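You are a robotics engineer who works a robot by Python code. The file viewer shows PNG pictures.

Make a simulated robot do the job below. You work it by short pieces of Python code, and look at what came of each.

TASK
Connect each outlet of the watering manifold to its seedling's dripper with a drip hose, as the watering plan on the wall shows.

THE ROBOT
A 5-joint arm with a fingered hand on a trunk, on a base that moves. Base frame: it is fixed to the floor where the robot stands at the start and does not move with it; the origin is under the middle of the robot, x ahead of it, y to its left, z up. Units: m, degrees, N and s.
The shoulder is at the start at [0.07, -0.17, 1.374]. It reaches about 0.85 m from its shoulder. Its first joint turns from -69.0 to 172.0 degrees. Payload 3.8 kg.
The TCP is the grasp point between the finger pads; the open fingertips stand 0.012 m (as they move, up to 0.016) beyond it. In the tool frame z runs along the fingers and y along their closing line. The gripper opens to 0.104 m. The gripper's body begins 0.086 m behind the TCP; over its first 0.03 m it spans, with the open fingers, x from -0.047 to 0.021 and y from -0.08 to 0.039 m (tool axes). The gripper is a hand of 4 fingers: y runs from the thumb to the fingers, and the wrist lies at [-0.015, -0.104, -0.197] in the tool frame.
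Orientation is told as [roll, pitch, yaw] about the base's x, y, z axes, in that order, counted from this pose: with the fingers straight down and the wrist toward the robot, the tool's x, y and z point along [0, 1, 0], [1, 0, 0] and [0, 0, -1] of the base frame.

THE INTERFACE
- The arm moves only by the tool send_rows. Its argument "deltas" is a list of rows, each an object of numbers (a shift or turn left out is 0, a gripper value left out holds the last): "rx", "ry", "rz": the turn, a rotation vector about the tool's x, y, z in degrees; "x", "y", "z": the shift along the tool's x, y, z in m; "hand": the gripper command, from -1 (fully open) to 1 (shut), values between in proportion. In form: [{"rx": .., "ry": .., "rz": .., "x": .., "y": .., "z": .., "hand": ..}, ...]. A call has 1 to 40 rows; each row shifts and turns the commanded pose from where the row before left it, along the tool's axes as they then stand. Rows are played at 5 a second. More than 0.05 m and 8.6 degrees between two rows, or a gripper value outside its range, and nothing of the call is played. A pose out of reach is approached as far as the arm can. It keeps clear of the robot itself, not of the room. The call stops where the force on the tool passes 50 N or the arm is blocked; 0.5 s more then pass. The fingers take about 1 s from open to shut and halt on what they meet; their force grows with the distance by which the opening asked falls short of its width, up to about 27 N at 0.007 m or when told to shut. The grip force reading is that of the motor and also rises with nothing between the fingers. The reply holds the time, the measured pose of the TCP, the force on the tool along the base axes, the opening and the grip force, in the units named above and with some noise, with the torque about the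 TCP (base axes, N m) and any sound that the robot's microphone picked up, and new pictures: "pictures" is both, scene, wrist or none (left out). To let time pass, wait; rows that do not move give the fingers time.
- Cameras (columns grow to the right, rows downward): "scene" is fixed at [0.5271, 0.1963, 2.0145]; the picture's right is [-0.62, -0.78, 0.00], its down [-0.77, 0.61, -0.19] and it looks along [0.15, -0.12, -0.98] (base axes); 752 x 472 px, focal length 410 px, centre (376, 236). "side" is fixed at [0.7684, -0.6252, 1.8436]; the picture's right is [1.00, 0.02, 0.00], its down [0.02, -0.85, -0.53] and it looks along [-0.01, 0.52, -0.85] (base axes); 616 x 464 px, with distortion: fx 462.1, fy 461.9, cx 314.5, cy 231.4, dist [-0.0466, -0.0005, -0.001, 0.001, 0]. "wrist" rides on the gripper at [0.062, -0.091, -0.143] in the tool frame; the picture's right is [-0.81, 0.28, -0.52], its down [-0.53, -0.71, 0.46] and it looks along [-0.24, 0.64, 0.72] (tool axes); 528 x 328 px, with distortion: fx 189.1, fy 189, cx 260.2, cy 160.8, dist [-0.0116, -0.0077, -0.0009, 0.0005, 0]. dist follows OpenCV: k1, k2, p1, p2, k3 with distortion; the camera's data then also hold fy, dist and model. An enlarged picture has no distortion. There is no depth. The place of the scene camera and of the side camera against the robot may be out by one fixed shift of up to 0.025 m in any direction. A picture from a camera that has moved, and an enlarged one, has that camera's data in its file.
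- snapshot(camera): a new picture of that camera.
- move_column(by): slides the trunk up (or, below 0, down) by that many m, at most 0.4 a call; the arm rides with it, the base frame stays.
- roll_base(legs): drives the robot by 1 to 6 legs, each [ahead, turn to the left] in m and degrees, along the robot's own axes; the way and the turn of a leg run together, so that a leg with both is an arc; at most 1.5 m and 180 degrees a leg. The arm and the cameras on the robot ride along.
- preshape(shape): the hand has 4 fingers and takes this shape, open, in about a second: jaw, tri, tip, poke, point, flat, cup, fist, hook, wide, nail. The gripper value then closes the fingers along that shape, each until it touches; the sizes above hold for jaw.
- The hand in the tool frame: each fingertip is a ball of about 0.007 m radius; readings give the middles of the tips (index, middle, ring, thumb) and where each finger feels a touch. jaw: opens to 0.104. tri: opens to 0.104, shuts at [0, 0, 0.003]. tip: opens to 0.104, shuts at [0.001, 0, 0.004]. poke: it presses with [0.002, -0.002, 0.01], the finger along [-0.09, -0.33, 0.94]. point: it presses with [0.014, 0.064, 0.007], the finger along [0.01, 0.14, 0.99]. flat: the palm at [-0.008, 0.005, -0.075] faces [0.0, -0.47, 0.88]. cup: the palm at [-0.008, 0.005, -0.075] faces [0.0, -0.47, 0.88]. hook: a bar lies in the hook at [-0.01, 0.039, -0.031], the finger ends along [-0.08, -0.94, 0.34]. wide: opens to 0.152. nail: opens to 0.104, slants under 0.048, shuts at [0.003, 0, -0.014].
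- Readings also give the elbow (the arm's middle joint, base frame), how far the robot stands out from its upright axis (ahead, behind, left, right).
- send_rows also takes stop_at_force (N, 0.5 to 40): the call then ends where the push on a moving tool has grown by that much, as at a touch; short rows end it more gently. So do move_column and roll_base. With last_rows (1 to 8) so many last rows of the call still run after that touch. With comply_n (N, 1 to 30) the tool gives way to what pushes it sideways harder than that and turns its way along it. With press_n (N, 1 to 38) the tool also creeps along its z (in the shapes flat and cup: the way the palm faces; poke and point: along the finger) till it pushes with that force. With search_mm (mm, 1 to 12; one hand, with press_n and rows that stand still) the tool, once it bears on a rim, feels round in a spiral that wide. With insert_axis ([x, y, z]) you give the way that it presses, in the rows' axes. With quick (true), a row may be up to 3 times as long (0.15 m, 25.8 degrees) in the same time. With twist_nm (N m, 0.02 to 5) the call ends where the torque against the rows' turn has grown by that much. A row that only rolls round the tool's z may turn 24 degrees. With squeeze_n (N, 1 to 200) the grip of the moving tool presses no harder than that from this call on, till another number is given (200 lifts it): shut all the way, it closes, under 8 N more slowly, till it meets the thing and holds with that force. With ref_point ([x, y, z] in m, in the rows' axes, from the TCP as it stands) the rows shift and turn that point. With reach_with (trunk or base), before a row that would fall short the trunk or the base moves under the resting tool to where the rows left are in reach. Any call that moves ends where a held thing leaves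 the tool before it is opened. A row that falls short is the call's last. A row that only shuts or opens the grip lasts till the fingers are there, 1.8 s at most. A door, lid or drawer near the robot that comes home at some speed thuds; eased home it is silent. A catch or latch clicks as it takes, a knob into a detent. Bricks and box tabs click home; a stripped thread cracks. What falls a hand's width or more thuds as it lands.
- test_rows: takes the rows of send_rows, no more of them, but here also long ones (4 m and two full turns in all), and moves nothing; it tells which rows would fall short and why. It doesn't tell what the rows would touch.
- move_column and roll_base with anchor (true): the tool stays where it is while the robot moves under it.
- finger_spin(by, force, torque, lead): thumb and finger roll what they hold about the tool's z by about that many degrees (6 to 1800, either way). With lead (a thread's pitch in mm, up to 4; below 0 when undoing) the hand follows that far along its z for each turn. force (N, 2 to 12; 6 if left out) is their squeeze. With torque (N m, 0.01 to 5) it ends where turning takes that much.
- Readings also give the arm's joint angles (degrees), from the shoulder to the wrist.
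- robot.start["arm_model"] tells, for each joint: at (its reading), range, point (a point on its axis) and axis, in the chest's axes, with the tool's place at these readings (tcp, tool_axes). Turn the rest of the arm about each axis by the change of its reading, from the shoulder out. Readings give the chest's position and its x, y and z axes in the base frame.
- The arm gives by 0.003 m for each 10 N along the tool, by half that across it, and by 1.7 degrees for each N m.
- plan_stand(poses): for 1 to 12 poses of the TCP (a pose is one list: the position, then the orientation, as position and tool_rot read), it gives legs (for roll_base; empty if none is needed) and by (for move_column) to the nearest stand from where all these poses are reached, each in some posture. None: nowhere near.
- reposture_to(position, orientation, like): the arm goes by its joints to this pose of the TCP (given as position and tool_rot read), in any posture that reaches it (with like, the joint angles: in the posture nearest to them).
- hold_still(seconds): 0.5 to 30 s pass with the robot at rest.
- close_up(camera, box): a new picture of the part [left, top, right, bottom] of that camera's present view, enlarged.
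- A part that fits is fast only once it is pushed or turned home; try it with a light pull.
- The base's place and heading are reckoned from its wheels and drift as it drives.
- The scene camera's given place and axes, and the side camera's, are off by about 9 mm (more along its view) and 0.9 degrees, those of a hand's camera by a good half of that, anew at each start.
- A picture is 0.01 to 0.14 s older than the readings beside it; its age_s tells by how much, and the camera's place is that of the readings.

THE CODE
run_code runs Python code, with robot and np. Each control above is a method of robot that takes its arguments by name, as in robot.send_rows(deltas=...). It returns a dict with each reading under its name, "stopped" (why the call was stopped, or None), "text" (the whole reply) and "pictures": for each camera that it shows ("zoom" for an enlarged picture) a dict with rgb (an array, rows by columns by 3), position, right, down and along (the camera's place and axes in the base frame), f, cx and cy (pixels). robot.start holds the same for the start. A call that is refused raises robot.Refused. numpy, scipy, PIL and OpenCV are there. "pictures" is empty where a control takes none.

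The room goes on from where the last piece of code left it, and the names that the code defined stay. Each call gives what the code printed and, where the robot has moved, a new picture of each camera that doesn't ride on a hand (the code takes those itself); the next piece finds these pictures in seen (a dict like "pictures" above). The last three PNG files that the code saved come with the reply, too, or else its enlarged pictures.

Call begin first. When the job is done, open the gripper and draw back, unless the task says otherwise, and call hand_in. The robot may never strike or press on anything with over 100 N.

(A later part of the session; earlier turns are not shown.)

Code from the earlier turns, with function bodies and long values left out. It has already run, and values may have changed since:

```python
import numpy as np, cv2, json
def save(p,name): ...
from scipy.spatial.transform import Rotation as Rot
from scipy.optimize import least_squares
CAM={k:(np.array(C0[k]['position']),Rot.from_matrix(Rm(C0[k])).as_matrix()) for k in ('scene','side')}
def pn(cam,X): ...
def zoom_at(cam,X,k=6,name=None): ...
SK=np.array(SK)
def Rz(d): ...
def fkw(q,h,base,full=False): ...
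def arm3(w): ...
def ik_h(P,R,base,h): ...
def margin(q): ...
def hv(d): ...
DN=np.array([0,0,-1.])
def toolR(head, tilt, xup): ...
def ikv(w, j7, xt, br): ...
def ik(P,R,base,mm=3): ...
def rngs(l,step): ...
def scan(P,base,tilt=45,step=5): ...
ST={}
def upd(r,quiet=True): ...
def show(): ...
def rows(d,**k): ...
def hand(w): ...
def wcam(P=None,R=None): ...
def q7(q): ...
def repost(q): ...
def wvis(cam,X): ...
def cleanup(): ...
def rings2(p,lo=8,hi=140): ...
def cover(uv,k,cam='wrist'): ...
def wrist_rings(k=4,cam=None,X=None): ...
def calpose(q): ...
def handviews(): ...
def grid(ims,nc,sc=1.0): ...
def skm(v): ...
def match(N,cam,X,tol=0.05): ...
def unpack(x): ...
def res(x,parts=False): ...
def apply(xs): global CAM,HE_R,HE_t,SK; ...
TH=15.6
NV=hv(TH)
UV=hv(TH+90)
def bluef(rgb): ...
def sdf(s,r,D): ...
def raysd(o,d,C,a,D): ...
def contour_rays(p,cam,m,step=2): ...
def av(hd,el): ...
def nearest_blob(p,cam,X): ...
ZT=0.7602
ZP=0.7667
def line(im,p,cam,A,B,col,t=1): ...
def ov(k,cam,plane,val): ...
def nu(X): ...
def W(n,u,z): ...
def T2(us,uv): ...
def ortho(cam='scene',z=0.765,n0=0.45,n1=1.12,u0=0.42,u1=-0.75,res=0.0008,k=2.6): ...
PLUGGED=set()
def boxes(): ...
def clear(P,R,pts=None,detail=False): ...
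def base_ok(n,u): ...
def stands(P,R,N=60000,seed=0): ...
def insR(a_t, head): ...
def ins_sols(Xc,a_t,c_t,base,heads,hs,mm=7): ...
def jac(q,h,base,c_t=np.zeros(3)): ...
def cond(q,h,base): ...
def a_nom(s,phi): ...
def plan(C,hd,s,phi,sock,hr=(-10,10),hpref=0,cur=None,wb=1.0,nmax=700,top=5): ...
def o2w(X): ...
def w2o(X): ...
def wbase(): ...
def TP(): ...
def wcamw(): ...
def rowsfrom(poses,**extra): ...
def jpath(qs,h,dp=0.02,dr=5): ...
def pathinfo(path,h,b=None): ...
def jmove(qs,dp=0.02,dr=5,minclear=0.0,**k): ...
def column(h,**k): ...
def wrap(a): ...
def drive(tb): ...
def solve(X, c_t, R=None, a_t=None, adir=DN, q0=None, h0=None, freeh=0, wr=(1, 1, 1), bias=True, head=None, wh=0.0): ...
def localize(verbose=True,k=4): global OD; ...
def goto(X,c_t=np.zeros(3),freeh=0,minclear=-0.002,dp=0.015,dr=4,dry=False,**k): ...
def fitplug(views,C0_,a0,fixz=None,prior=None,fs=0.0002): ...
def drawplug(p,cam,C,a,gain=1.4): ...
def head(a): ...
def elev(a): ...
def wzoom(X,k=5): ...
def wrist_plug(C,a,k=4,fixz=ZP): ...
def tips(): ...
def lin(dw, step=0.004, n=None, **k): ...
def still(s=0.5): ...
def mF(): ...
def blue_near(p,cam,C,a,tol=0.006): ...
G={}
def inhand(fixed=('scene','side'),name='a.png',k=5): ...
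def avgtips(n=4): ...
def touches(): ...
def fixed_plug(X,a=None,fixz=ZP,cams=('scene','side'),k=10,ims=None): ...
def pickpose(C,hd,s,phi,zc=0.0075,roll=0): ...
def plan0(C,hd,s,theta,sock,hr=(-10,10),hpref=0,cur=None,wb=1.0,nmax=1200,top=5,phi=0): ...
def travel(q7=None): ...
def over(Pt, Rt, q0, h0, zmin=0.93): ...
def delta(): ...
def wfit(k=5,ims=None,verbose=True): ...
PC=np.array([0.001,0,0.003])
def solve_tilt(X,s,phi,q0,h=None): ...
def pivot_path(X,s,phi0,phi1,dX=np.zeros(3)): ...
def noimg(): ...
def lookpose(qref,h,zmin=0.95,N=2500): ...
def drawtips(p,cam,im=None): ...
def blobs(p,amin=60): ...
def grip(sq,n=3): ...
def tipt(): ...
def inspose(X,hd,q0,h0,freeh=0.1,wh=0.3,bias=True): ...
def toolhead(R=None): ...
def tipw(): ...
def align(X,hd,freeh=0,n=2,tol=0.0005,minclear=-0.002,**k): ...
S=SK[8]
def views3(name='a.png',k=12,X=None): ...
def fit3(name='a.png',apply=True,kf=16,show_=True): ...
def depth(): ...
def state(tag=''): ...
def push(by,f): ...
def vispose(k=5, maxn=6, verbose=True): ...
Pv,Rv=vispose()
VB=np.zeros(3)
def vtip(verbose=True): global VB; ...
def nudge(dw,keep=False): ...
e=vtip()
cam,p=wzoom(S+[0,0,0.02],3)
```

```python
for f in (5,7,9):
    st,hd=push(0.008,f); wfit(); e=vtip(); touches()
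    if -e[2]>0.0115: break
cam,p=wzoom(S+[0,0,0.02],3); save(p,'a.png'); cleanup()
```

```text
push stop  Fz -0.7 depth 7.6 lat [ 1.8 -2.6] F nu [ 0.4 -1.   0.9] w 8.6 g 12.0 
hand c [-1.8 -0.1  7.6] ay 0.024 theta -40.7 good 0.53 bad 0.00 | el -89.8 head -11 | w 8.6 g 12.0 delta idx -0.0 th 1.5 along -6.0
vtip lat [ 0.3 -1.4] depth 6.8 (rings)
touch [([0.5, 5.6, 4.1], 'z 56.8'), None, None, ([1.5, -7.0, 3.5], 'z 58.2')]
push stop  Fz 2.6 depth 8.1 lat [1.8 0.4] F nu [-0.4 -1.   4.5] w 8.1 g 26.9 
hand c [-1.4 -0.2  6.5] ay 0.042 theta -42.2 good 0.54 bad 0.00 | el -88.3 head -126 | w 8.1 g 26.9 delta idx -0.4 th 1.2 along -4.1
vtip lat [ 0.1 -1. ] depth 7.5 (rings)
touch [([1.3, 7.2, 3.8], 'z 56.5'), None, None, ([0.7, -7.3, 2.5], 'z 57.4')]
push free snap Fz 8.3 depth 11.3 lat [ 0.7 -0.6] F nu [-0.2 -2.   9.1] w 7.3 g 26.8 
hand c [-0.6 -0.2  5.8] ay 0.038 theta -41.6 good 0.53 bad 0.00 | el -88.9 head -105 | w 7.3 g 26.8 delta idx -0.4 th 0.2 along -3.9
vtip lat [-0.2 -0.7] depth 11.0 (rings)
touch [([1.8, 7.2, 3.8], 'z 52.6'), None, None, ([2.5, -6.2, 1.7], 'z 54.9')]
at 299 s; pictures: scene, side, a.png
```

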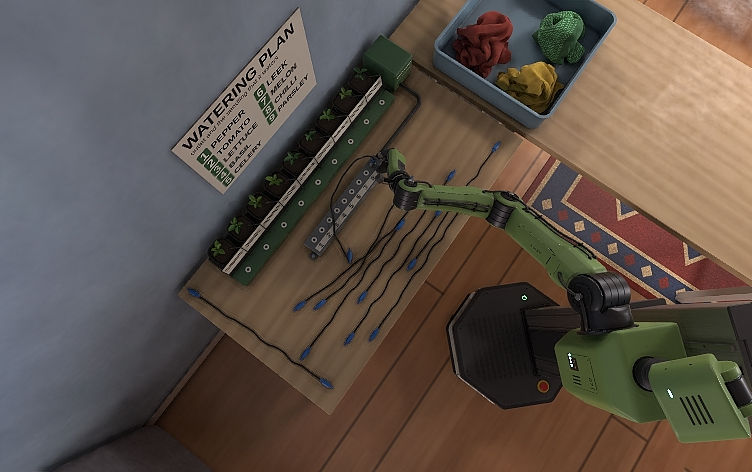

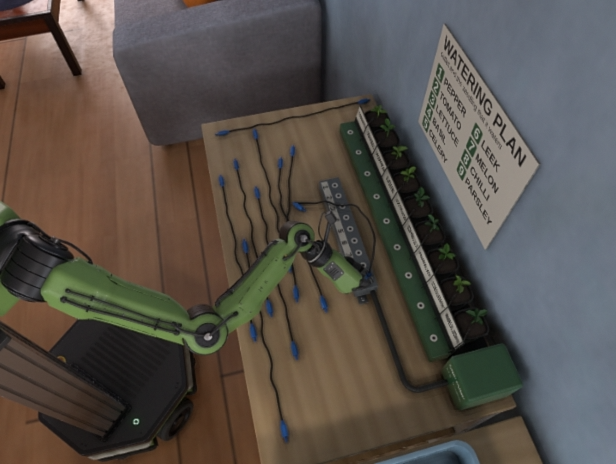

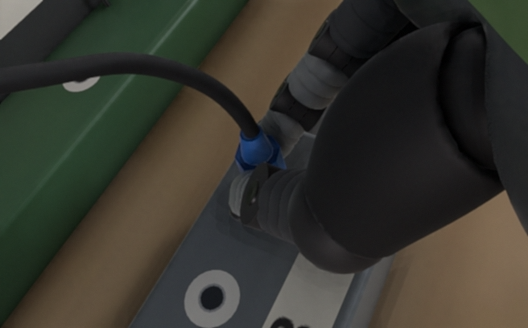

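```python
push(0.002,4); wfit(); vtip()
def unload():
    for i in range(4):
        f=mF()[2]
        if abs(f)<1.0: break
        upd(robot.move_column(by=float(np.clip(f*0.0004,-0.004,0.004)))); still()
unload(); state('unloaded'); vtip()
push(-0.003,3); wfit(); vtip()
unload(); state('unloaded')
rows([{'hand':hand(0.021)},{},{}]); still(); state('open'); touches()
P,R=TP(); back=-hv(TH+toolhead())
goto(P+back*0.022+[0,0,0.012],R=R,dp=0.005); still(); state(); column(ST['h']+0.1); still()
PLUGGED.add(8)
ims=[]
for c in CAM: p=zoom_at(c,S+[0,0,0.012],14); ims.append(drawplug(p,c,S+[0,0,0.012],DN))
save(grid(ims,2,0.8),'a.png'); save(zoom_at('side',S+UV*0.12,4),'b.png'); cleanup()
```

```text
push free  Fz 10.4 depth 10.5 lat [ 0.8 -0.4] F nu [-0.  -1.6 10.4] w 7.3 g 27.5 
hand c [-0.5 -0.1  5.9] ay 0.039 theta -41.1 good 0.55 bad 0.00 | el -88.9 head -62 | w 7.3 g 27.5 delta idx -0.2 th 0.3 along -3.8
vtip lat [-0.  -0.8] depth 11.4 (rings)
unloaded depth 9.8 lat [ 2.6 -1.9] F nu [0.9 0.3 1.8] w 7.3 g 27.3 
vtip lat [ 0.3 -1.4] depth 10.2 (rings)
push stop  Fz 0.7 depth 10.1 lat [ 1.9 -1.1] F nu [ 0.  -0.4 -0.1] w 9.1 g 11.8 
hand c [-2.4 -0.2  8.2] ay 0.040 theta -42.2 good 0.47 bad 0.00 | el -88.4 head -136 | w 9.1 g 11.8 delta idx 0.1 th 0.5 along -5.9
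vtip lat [-0.  -1.1] depth 12.7 (rings)
unloaded depth 13.0 lat [ 1.5 -1. ] F nu [ 0.  -0.4 -0.1] w 9.1 g 11.8 
open depth 13.0 lat [ 1.5 -0.9] F nu [0.3 0.1 0. ] w 19.6 g 0.0 
 depth 0.1 lat [-19.6  -7.9] F nu [ 0.5 -0.   0.2] w 19.6 g 0.1
at 313 s; pictures: scene, side, a.png, b.png
```

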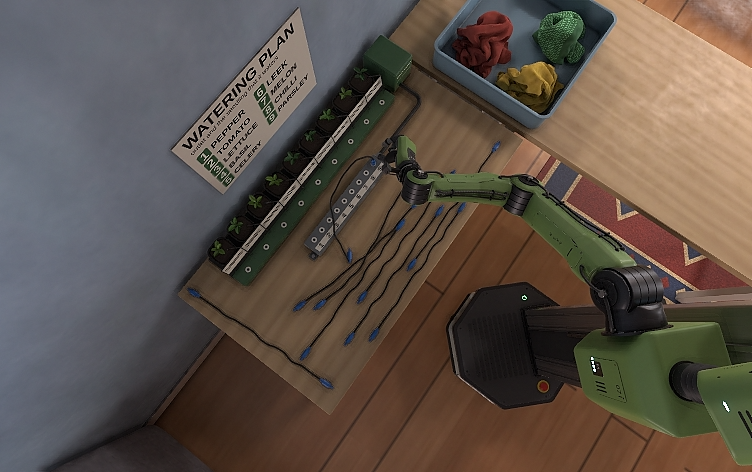

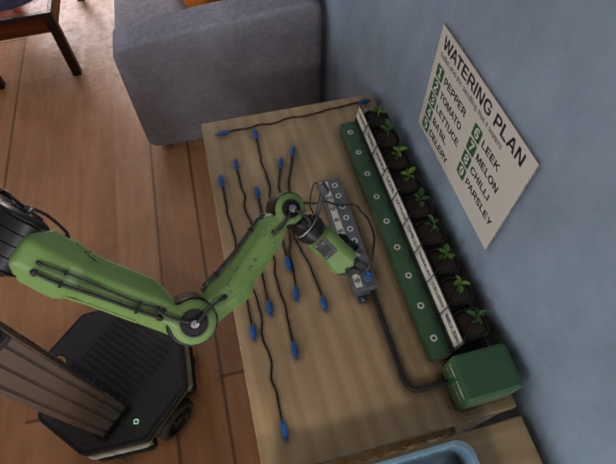

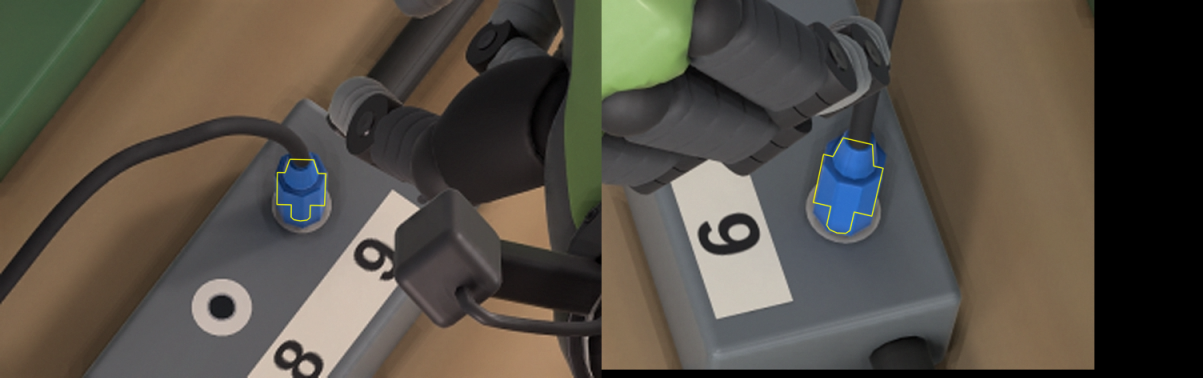

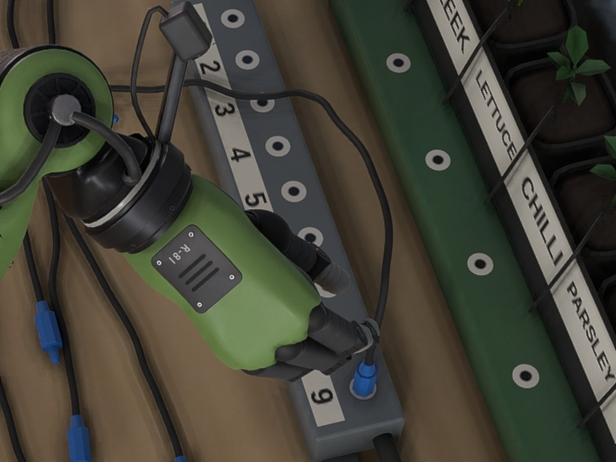

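```python
travel(); show()
Cl,al=fixed_plug(W(.735,-.10,ZP),fixz=None)
save(ortho(res=0.001),'a.png'); save(zoom_at('side',W(.8,-.2,0.8),4),'b.png'); cleanup()
```

```text
t 320.3 P [0.5308 0.1673 1.0746] rot [77.9, 36.9, -10.3] q [ -0.2   9.9 120.3 -60.2 127.1] h 1.3781 base [ 0.0654 -0.2151 59.2033] F [ 0.4 -0.3  0.2] w 0.0196 g 0.0 stop None {"joints allow a turn about the tool's z of": [0.0, 0.0]}
no plug near [ 0.735  -0.1     0.7667]
Traceback (most recent call last):
  File "code58", line 3, in <module>
    Cl,al=fixed_plug(W(.735,-.10,ZP),fixz=None)
    ^^^^^
TypeError: cannot unpack non-iterable NoneType object
at 320 s; pictures: scene, side, 587_zoom.png, 588_zoom.png
```

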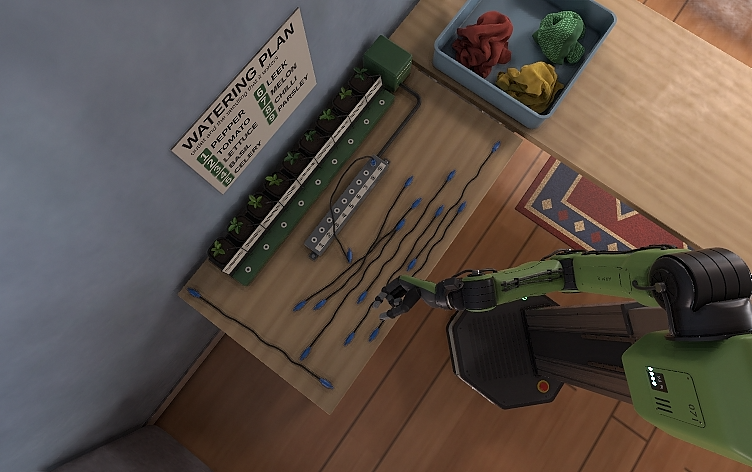

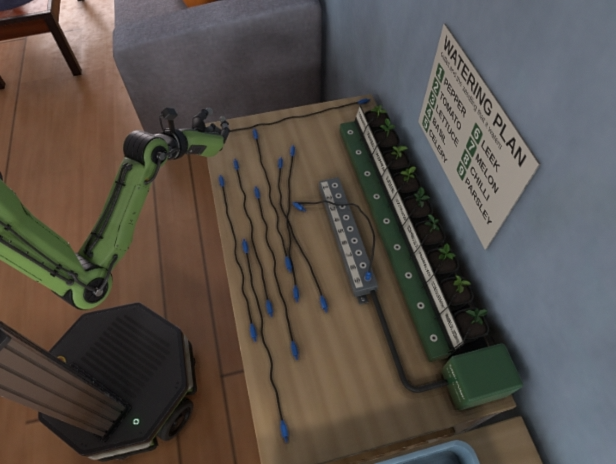

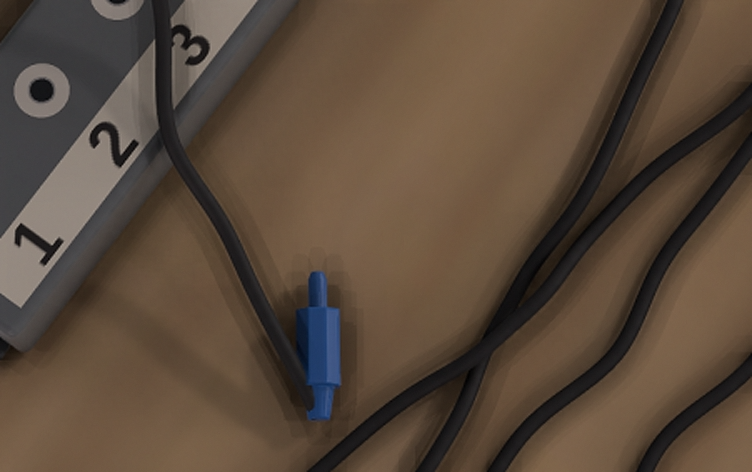

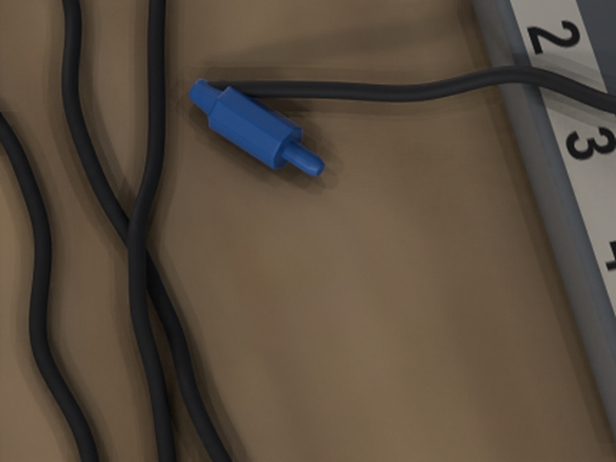

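```python
Cl,al=fixed_plug(W(.72,-.06,ZP),fixz=None)
im=ortho(res=0.0006,n0=0.6,n1=1.0,u0=0.2,u1=-0.5,k=4); save(im,'a.png'); save(zoom_at('side',W(.8,-.2,0.8),4),'b.png'); cleanup()
```

```text
plug [ 0.7287 -0.0613  0.7662] head -52.5 el 0.4 good 0.90 bad 0.00 ['scene', 'side']
at 320 s; pictures: a.png, b.png
```

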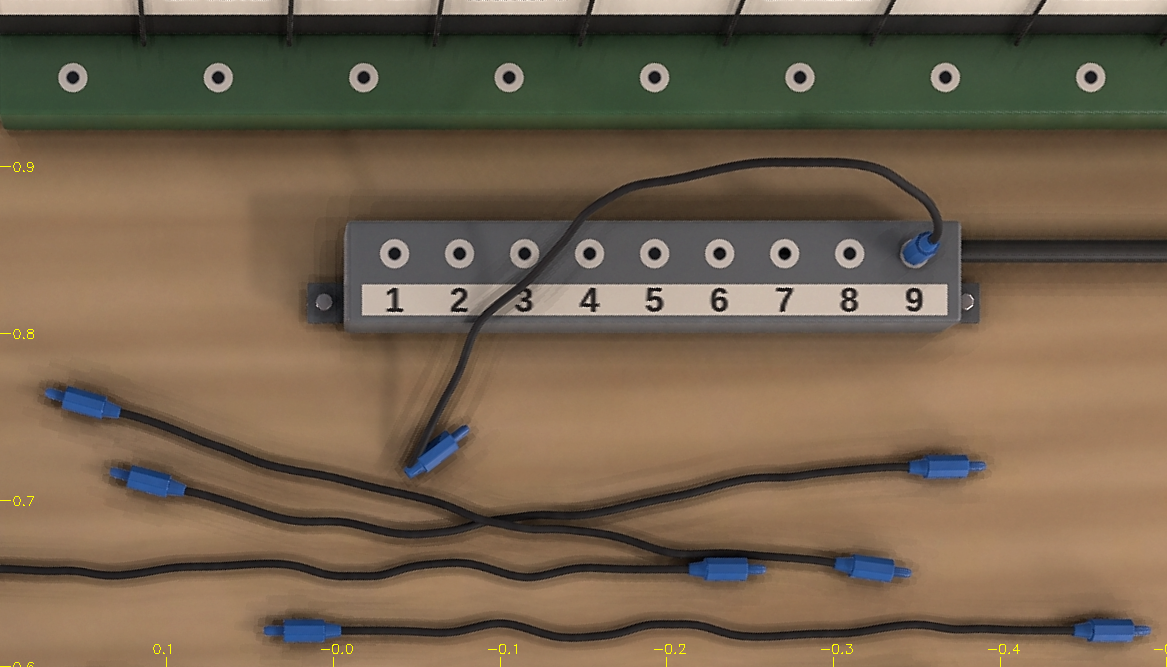

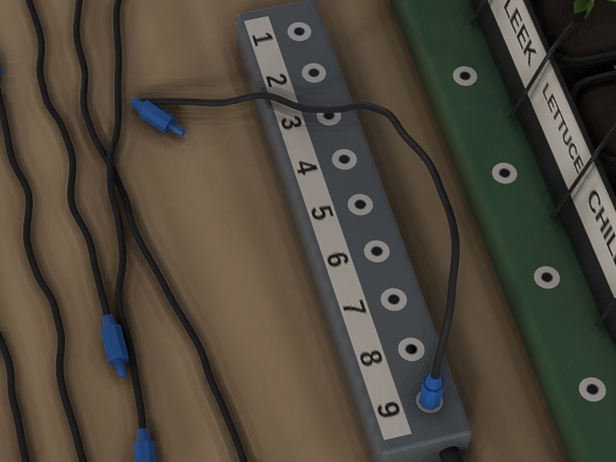

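```python
J=Cl-al*0.0218; print(nu(J))
aN=hv(TH-88); CN=J+aN*0.0218; CN[2]=ZP
pl=plan0(CN,TH-88,-1,35,15,hr=(-20,50),hpref=25,nmax=2000,top=8)
```

```text
[ 0.7154 -0.044   0.7661]
cost 2.36 base n,u [ 0.086 -0.184] hd 50 h 1.25 q [  6.  28.  92. -74.  51.] | H 17 h 1.25 q [ 20.  50.  40. -49. 121.] cond 0.35 0.19 clear 0.017 0.015
cost 2.40 base n,u [ 0.08 -0.25] hd 57 h 1.24 q [  9.  30.  89. -77.  56.] | H 12 h 1.24 q [ 18.  52.  41. -58. 130.] cond 0.33 0.22 clear 0.017 0.017
cost 2.42 base n,u [ 0.111 -0.151] hd 47 h 1.25 q [  1.  28.  99. -75.  51.] | H 12 h 1.25 q [ 15.  50.  48. -56. 127.] cond 0.34 0.24 clear 0.017 0.017
cost 2.43 base n,u [ 0.029 -0.266] hd 55 h 1.22 q [ 20.  29.  77. -73.  49.] | H 18 h 1.14 q [ 34.  55.  37. -59. 112.] cond 0.37 0.18 clear 0.017 0.015
cost 2.49 base n,u [ 0.035 -0.229] hd 52 h 1.25 q [ 17.  28.  78. -70.  48.] | H 19 h 1.17 q [ 34.  53.  34. -53. 110.] cond 0.37 0.16 clear 0.017 0.014
cost 2.49 base n,u [ 0.129 -0.083] hd 38 h 1.27 q [ -1.  24. 100. -70.  43.] | H 18 h 1.27 q [ 19.  46.  44. -44. 114.] cond 0.37 0.20 clear 0.017 0.015
cost 2.51 base n,u [ 0.029 -0.266] hd 55 h 1.22 q [ 20.  29.  77. -73.  49.] | H 15 h 1.10 q [ 36.  56.  42. -67. 112.] cond 0.37 0.22 clear 0.017 0.016
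cost 2.51 base n,u [ 0.086 -0.184] hd 50 h 1.25 q [  6.  28.  92. -74.  51.] | H 10 h 1.21 q [ 20.  52.  47. -62. 125.] cond 0.35 0.25 clear 0.017 0.018
at 320 s; pictures: none, as the robot has not moved
```

```python
def stand(PL,Pt,Rt,zmin=0.95):
    travel(); drive(PL['base'])
    q,h,P,R=solve(Pt,np.zeros(3),R=Rt,q0=PL['q'],h0=PL['h']+Pt[2]-0.77,freeh=0.1,bias=False)
    hh=min(1.48,h+max(0.0,0.99-P[2])); lp=lookpose(q,hh,zmin=0.97); print('look',lp[1].round(),lp[2])
    if hh>ST['h']: column(hh)
    for via in ([lp[1]],[np.r_[ST['q'][:3],lp[1][3:]],lp[1]],[np.r_[lp[1][:3],ST['q'][3:]],lp[1]]):
        c,zm=pathinfo(jpath([ST['q']]+via,ST['h']),ST['h'])
        if zm>zmin and c>0.04: break
    else:
        print('low path',c,zm); column(min(1.48,ST['h']+0.1))
    jmove(via,dp=0.03,dr=7,minclear=0.03); column(hh); still(); localize()
    q,h,P,R=solve(Pt,np.zeros(3),R=Rt,q0=q,h0=h,freeh=0.1); jmove([q],dp=0.03,dr=7,minclear=0.03); return q,h
def fixviews(X,name='a.png',C=None,a=None,k=10):
    ims=[]
    for c in CAM:
        p=zoom_at(c,X,k); ims.append(drawtips(p,c,None if C is None else drawplug(p,c,C,a)))
    cam,p=wzoom(X,3); ims.append(drawtips(p,cam,None if C is None else drawplug(p,cam,C,a)))
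    save(grid([cv2.resize(i,(int(i.shape[1]*340/i.shape[0]),340),interpolation=cv2.INTER_AREA) for i in ims],3),name)
PL=pl[2]
Xb=J+al*0.040-NV*0.006; Xb[2]=ZP
Pg,Rg=pickpose(Xb,TH-88,-1,0,zc=0.009)
rows([{'hand':hand(0.024)},{},{}])
q,h=stand(PL,Pg+[0,0,0.03],Rg); column(h); still(); show()
Cl2,al2,im=wrist_plug(Cl,al); fixviews(Cl,'a.png',Cl,al); cleanup()
```

```text
legs [[0.0, -7.938], [0.123, 0.0], [0.0, 10.43]]
look [  4.  33.  92. -83.  53.] 10
loc 12 of 12 shift [-0.0004 -0.0004 -0.0234] rms 0.71 pose fix [-0.0002 -0.0001 -0.305 ] [-0.0318 -0.0699  0.    ] OD [0.0028 0.0007 0.7148]
t 334.8 P [0.7281 0.1144 0.8029] rot [-0.1, 0.2, 16.7] q [  3.   27.2  88.8 -66.5  49.7] h 1.3169 base [ 0.142  -0.1198 61.6282] F [ 0.7 -0.1  0.5] w 0.0222 g 0.0 stop None {'mean force': [0.11, -0.38, 0.38]}
wrist plug [ 0.7319 -0.0622  0.7667] head -52.5 el 0.2 good 0.84 bad 0.00 moved [ 3.2121 -0.963   0.5293]
at 335 s; pictures: scene, side, a.png
```

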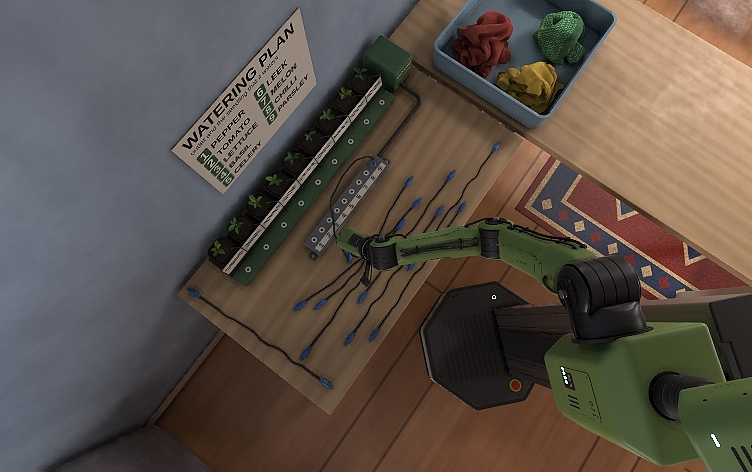

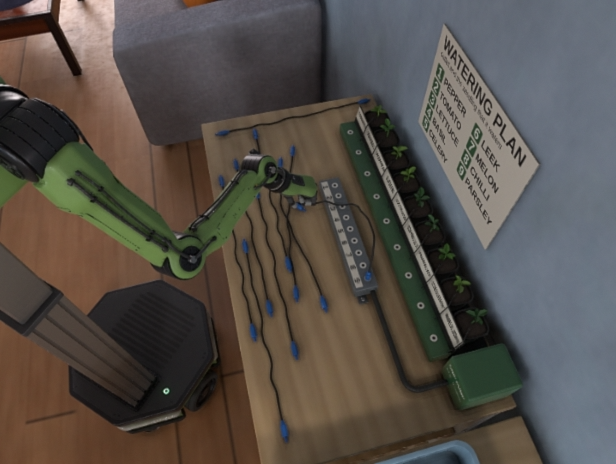

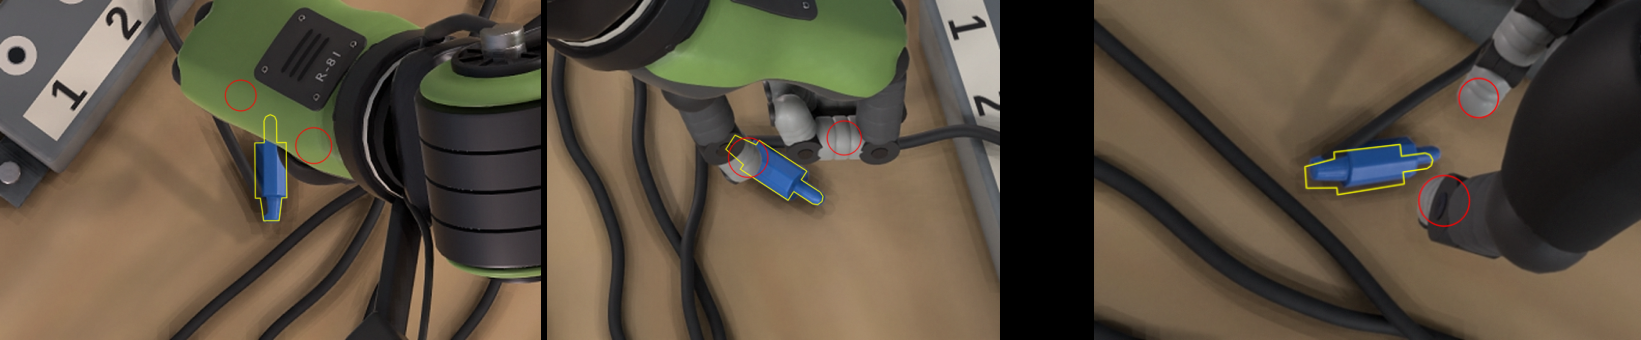

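```python
J2=Cl2-al2*0.0218; Xb=J2+al2*0.040-NV*0.006; Xb[2]=ZP
Pg,Rg=pickpose(Xb,TH-88,-1,0,zc=0.009)
goto(Pg+[0,0,0.025],R=Rg); still()
r=upd(robot.move_column(by=-0.03,stop_at_force=2.5)); still(); print(TP()[0],mF()); touches()
upd(robot.move_column(by=0.002)); still(); P,R=TP(); zf=(P+R@PC)[2]; print(zf-ZT)
qs=[];q=ST['q']
for hd in np.linspace(head(al2),-90,7)[1:]:
    X=J2+hv(TH+hd)*0.039-NV*0.0085; X[2]=zf; q,e=solve_tilt(X,-1,0,q); qs.append(q)
jmove(qs,dp=0.003,dr=2,minclear=-0.002); still(); touches(); print(mF())
Cn=J2+hv(TH-88)*0.0218; Cl3,al3,im=wrist_plug(Cn,hv(TH-88)); fixviews(Cl3,'a.png',Cl3,al3); cleanup()
```

```text
t 338.4 P [0.7287 0.112  0.7724] rot [-0.2, 0.2, 17.1] q [  3.   27.2  87.9 -65.4  49.3] h 1.2917 base [ 0.1435 -0.1193 61.6282] F [0.2 0.6 0.4] w 0.0236 g 0.1 stop the force on the tool changed by as much as was asked; the commanded pose is now the measured one {}
[0.7297 0.1218 0.7724] [ 0.04 -0.14  0.2 ]
0.011598300388013794
[0.25 0.08 0.44]
wrist plug [ 0.7207 -0.0574  0.7668] head -85.0 el 0.1 good 0.97 bad 0.00 moved [1.297  9.3119 0.0945]
at 343 s; pictures: scene, side, a.png
```

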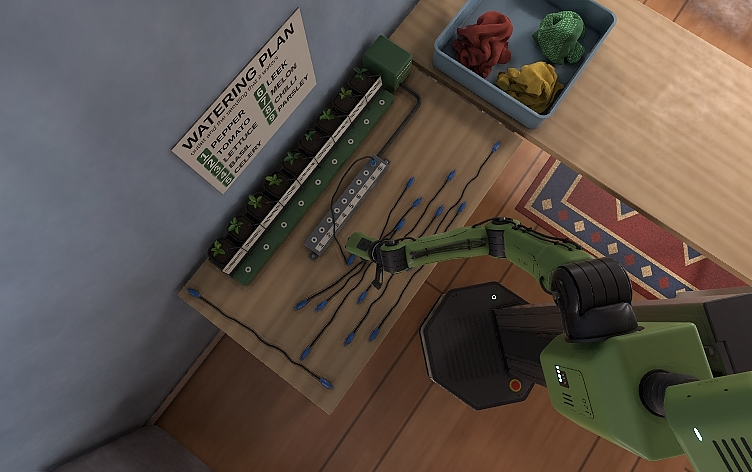

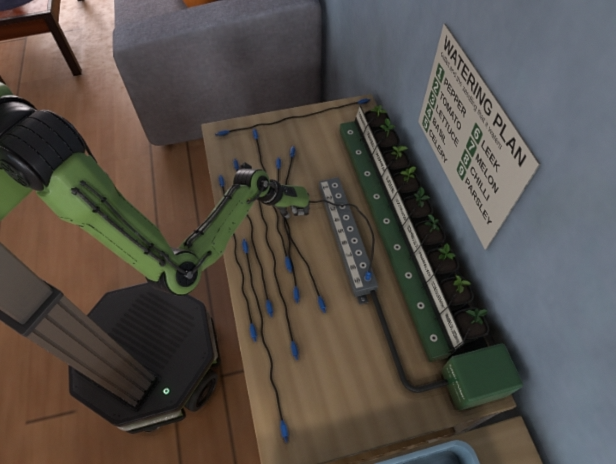

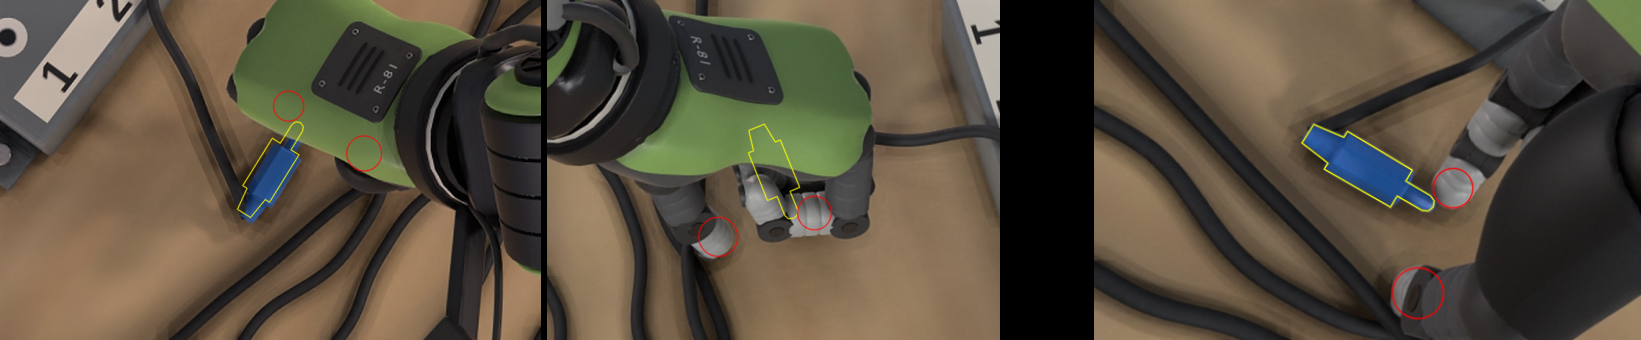

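```python
rows([{'hand':hand(0.021)},{},{}])
P,R=TP(); X0=P+R@PC; X1=Cl3+al3*0.026; X2=Cl3-al3*0.002; qs=[];q=ST['q']
for X in (X1,(X1+X2)/2,X2):
    X=X.copy(); X[2]=zf; q,e=solve_tilt(X,-1,0,q); qs.append(q)
jmove(qs,dp=0.003,dr=2,minclear=-0.002); still(); touches()
Cl4,al4,im=wrist_plug(Cl3,al3); P,R=TP(); print('plug in tool',R.T@(Cl4-P)*1000,R.T@al4)
fixviews(Cl4,'a.png',Cl4,al4); cleanup()
```

```text
wrist plug [ 0.7181 -0.0472  0.7667] head -84.1 el -0.0 good 0.87 bad 0.01 moved [-2.5463 10.1924 -0.0386]
plug in tool [ 8.9545 -0.9883  7.8793] [-0.9996 -0.0295  0.0007]
at 348 s; pictures: scene, side, a.png
```

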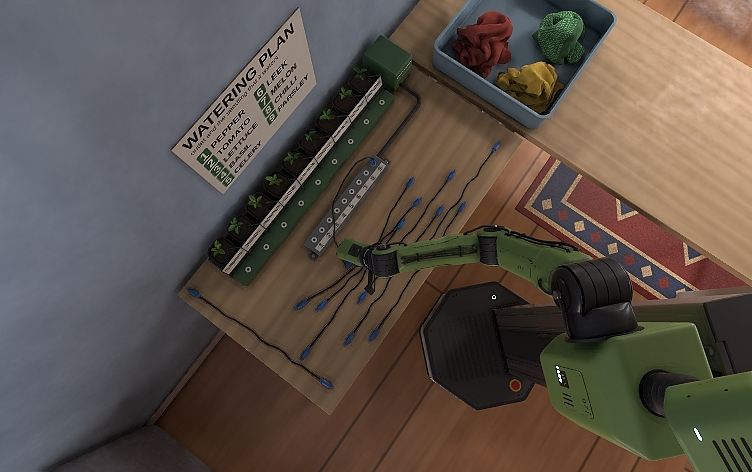

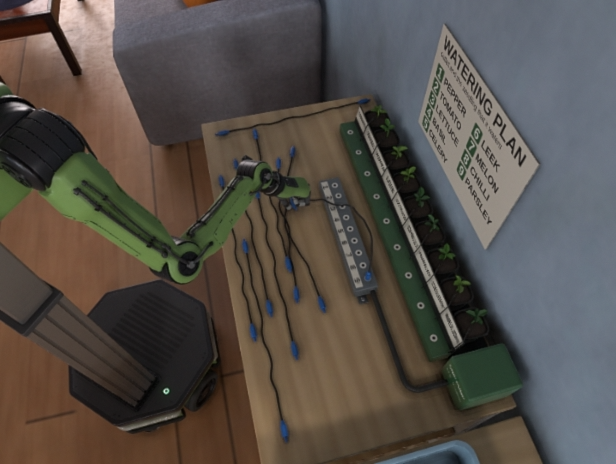

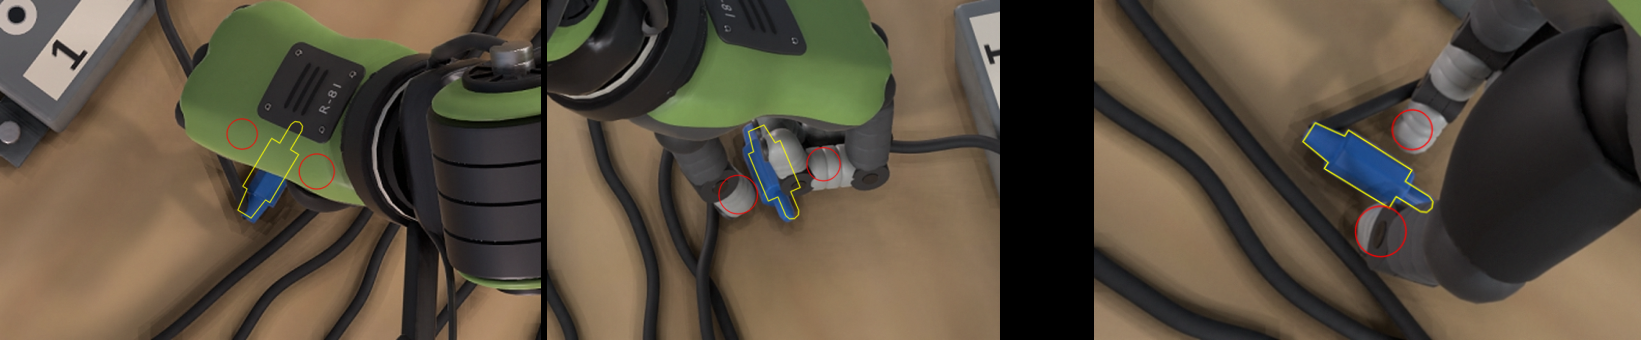

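```python
def slide(Xs,s=-1,phi=0,dp=0.004):
    qs=[];q=ST['q']; P,R=TP(); X0=P+R@PC
    for X in Xs:
        n=max(1,int(np.linalg.norm(X-X0)/0.015))
        for t in np.linspace(0,1,n+1)[1:]: q,e=solve_tilt(X0+(X-X0)*t,s,phi,q); qs.append(q); assert e<3,e
        X0=X
    r=jmove(qs,dp=dp,dr=2.5,minclear=-0.003); still(); return r
def pinchw(): P,R=TP(); return P+R@PC
def down(by=0.008,f=2.0):
    for i in range(3):
        r=robot.move_column(by=-by,stop_at_force=f); st=r['stopped']; r['stopped']=None; upd(r); still()
        if not st or mF()[2]>0.5 or any(x is not None for x in (ST['r'].get('touch') or [None])): break
    print('down: pinch h %.1f F'%((pinchw()[2]-ZT)*1000),nu(mF()).round(1),'stop' if st else 'free'); touches()
X=pinchw(); slide([X-al4*0.002]); down()
rows([{'hand':hand(0.016)},{'hand':1.0},{},{}],squeeze_n=5); touches()
P,R=TP(); G['c']=R.T@(Cl4-P); G['a']=R.T@al4; ims=[]; wfit(ims=ims)
upd(robot.move_column(by=0.003)); still(); wfit(ims=ims)
X=pinchw(); slide([W(.745,-.15,X[2])]); wfit(ims=ims); show()
save(grid(ims,3),'a.png'); save(ortho(res=0.0008,n0=0.6,n1=1.0,u0=0.2,u1=-0.5,k=4),'b.png'); cleanup()
```

```text
down: pinch h 9.6 F [ 0.2 -0.4  0.8] stop
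touch [([2.8, 19.0, 12.3], 'z 0.3'), None, None, None]
touch [([3.6, 6.9, 3.5], 'z 8.9'), None, None, ([2.0, -6.9, 3.7], 'z 8.7')]
hand c [14.3 -0.4  6.4] ay 0.029 theta -93.2 good 0.77 bad 0.00 | el 3.3 head -80 | w 14.3 g 2.8 delta idx 1.3 th 4.4 along 13.3
hand c [19.2 -0.5 10.1] ay 0.045 theta -94.0 good 0.78 bad 0.02 | el 4.2 head -79 | w 10.1 g 0.1 delta idx 4.6 th 6.8 along 19.0
t 355.9 P [0.7124 0.1213 0.7753] rot [-0.1, 0.1, 21.1] q [  1.8  25.7  89.8 -64.3  45.9] h 1.2954 base [ 0.143  -0.1197 61.6282] F [ 0.1 -0.3 -0.6] w 0.0 g 5.2 stop stopped in row 5: the held thing left the tool; the commanded pose is now the measured one {"joints allow a turn about the tool's z of": [0.0, 0.0], 'stopped in row 5': 'the held thing left the tool; the commanded pose is now the measured one'}
hand c [33.2 -1.  14.3] ay -0.006 theta -101.1 good 0.46 bad 0.29 | el 11.2 head -84 | w 0.0 g 5.2 delta idx 5.3 th 6.1 along 34.0
t 356.4 P [0.7126 0.1214 0.7754] rot [-0.1, 0.0, 21.1] q [  1.9  25.7  89.8 -64.3  45.9] h 1.2954 base [ 0.1431 -0.1198 61.6282] F [ 0.1 -0.6  0.4] w 0.0 g 5.2 stop None {'mean force': [-0.19, -0.32, -0.12]}
at 356 s; pictures: scene, side, a.png, b.png
```

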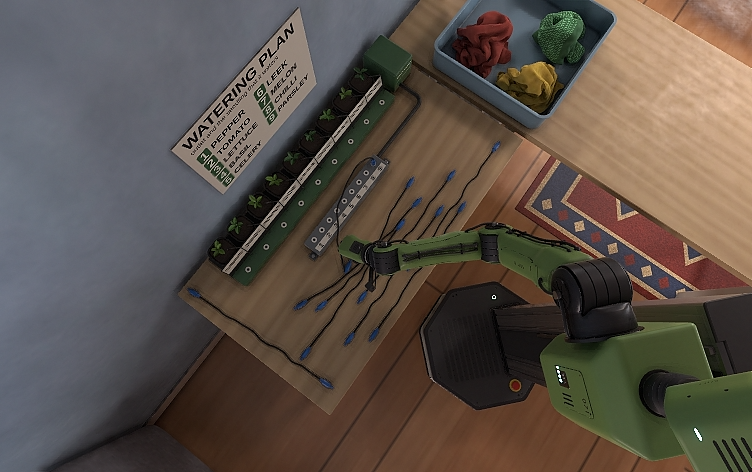

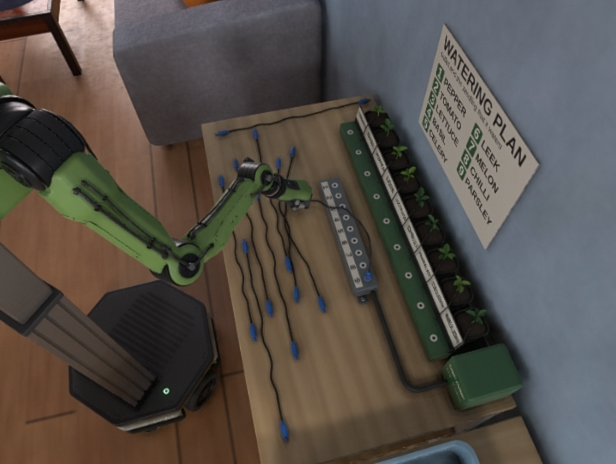

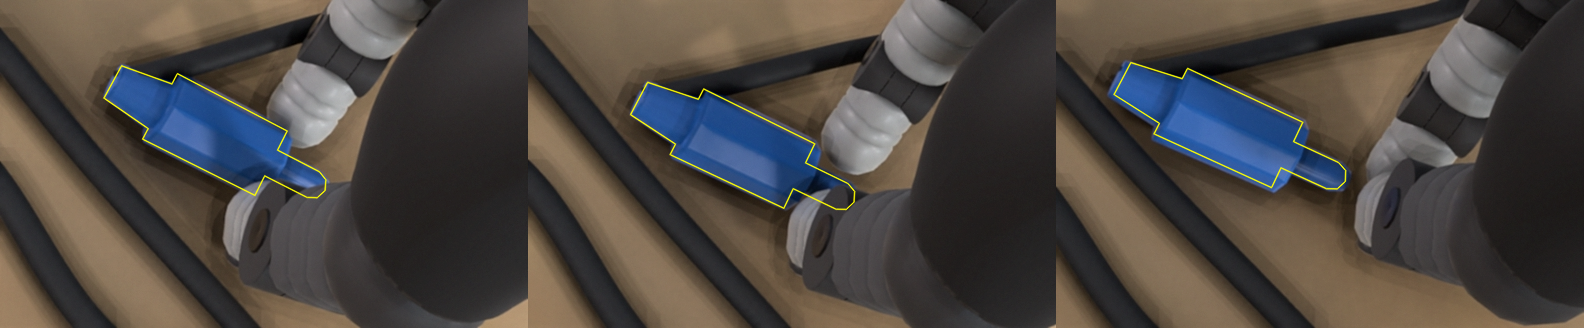

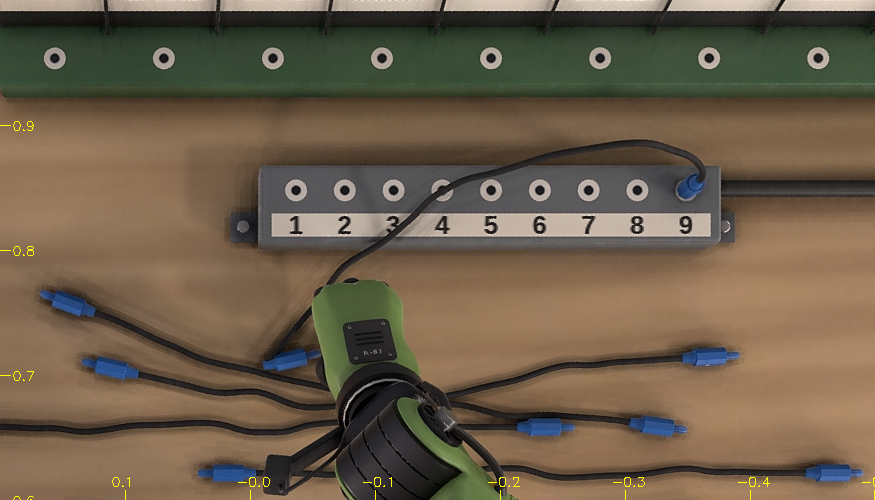

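```python
rows([{'hand':hand(0.022)},{},{}]); still()
Cl,al,im=wrist_plug(W(.712,-.032,ZP),hv(TH-80)); Cf,af=fixed_plug(Cl,al,cams=('scene',))
J=Cl-al*0.0218; print('J',nu(J))
for h in np.arange(1.1,1.47,0.05):
    q,e=solve_tilt(W(.70,-.03,0.77),-1,0,ST['q'],h); P,R,pts,_=fkw(q,h,wbase(),True); print(round(h,2),q.round(),round(e,2),round(head(-R[:,0])),round(clear(P,R,pts),3))
p=zoom_at('scene',Cl,6); save(drawtips(p,'scene',drawplug(p,'scene',Cf,af)),'a.png'); cleanup()
```

```text
wrist plug [ 0.7147 -0.0328  0.7668] head -77.2 el -0.0 good 0.74 bad 0.03 moved [ 2.6856 -0.7895  0.1347]
plug [ 0.7121 -0.0317  0.7667] head -77.1 el -0.0 good 0.92 bad 0.00 ['scene']
J [ 0.7098 -0.0115  0.7668]
1.1 [  15.   27.  117. -106.   47.] 0.0 -91 -0.027
1.15 [  9.  26. 112. -95.  46.] 0.0 -88 0.018
1.2 [  5.  25. 107. -84.  44.] 0.0 -83 0.018
1.25 [  3.  23.  99. -73.  41.] 0.0 -79 0.018
1.3 [  2.  21.  90. -62.  37.] 0.0 -75 0.018
1.35 [  3.  19.  79. -50.  33.] 0.0 -72 0.018
1.4 [  6.  17.  66. -39.  29.] 0.0 -69 0.018
1.45 [ 12.  15.  46. -25.  25.] 0.0 -67 0.018
at 358 s; pictures: scene, side, a.png
```

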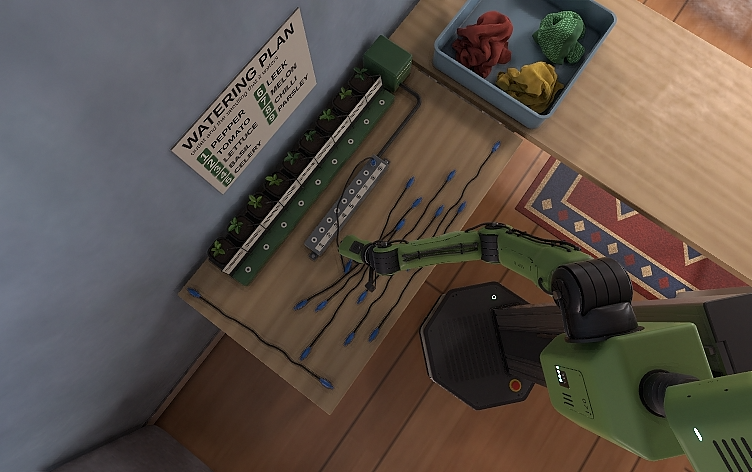

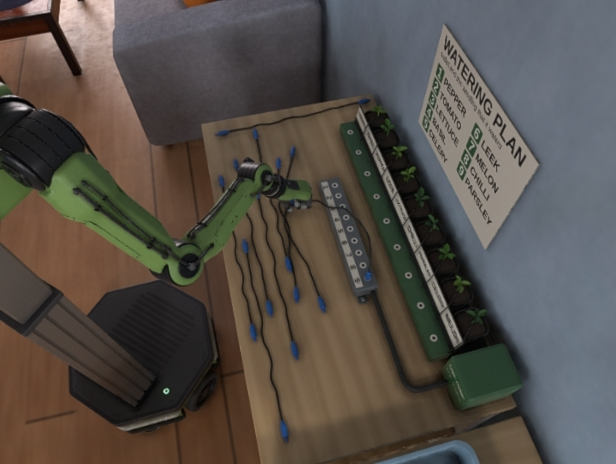

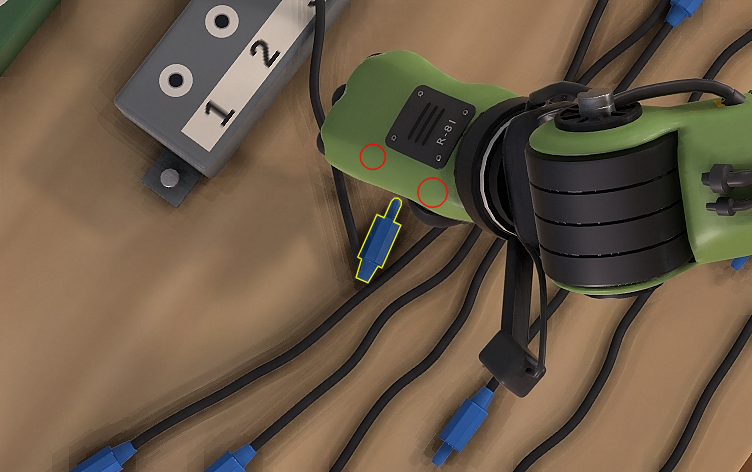

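```python
CN=J+hv(TH-118)*0.0218; CN[2]=ZP
pl=plan0(CN,TH-118,-1,35,15,hr=(-20,50),hpref=25,nmax=2000,top=8); noimg()
```

```text
cost 4.08 base n,u [ 0.025 -0.293] hd 72 h 1.20 q [ 19.  40.  73. -94.  86.] | H -3 h 1.04 q [ 40.  71.  24. -75. 123.] cond 0.21 0.24 clear 0.017 0.019
cost 4.11 base n,u [ 0.025 -0.293] hd 72 h 1.20 q [ 19.  40.  73. -94.  86.] | H -3 h 1.00 q [ 41.  73.  29. -80. 121.] cond 0.21 0.26 clear 0.017 0.018
cost 4.70 base n,u [0.067 0.033] hd 40 h 1.24 q [  1.  35.  96. -84.  71.] | H 5 h 1.04 q [ 53.  61.  25. -55.  94.] cond 0.25 0.10 clear 0.017 0.018
cost 4.90 base n,u [0.119 0.124] hd 29 h 1.25 q [ -5.  33. 102. -79.  66.] | H 2 h 1.05 q [ 53.  56.  28. -55.  91.] cond 0.26 0.11 clear 0.017 0.018
cost 18.62 base n,u [ 0.123 -0.279] hd 80 h 1.32 q [ -1.  36.  78. -87. 105.] | H 50 h 1.32 q [-32.  56.  29.  -4. 161.] cond 0.01 0.04 clear 0.017 0.001
cost 31.61 base n,u [ 0.14  -0.166] hd 70 h 1.31 q [-13.  37.  95. -89. 104.] | H 42 h 1.31 q [-37.  59.  37.  -7. 164.] cond 0.00 0.07 clear 0.017 0.004
at 358 s; pictures: z.png
```

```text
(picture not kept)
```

```python
PL=pl[0]
column(ST['h']+0.05)
Pg,Rg=pickpose(J+hv(TH-77)*0.040-NV*0.005,TH-112,-1,0,zc=0.009); Pg[2]=0.772
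q,h=stand(PL,Pg+[0,0,0.035],Rg); column(h); still(); show()
Cf,af=fixed_plug(Cl,al,cams=('scene',))
Cl,al,im=wrist_plug(Cf,af); fixviews(Cl,'a.png',Cl,al); cleanup()
```

```text
legs [[0.0, 12.098], [-0.165, 0.0], [0.0, 13.149]]
look [ 19.  44.  66. -96.  85.] 9
loc 13 of 13 shift [-0.0003  0.0003  0.4224] rms 0.27 pose fix [-0.0001  0.0001 -0.3118] [ 0.0388 -0.007  -0.0008] OD [0.0004 0.0003 1.1372]
t 377.2 P [0.7028 0.129  0.8067] rot [-0.3, 0.0, -7.5] q [ 16.4  38.4  62.9 -78.7  82.9] h 1.2992 base [ 0.096  -0.28   86.5602] F [-0.7  0.  -0.7] w 0.0236 g 0.1 stop None {'mean force': [0.2, 0.23, -0.3]}
plug [ 0.7087 -0.0207  0.7667] head -59.6 el 0.0 good 0.12 bad 0.01 ['scene']
wrist plug [ 0.7116 -0.0314  0.7668] head -77.0 el 0.2 good 0.91 bad 0.00 moved [  2.8924 -10.6996   0.0659]
at 377 s; pictures: scene, side, a.png
```

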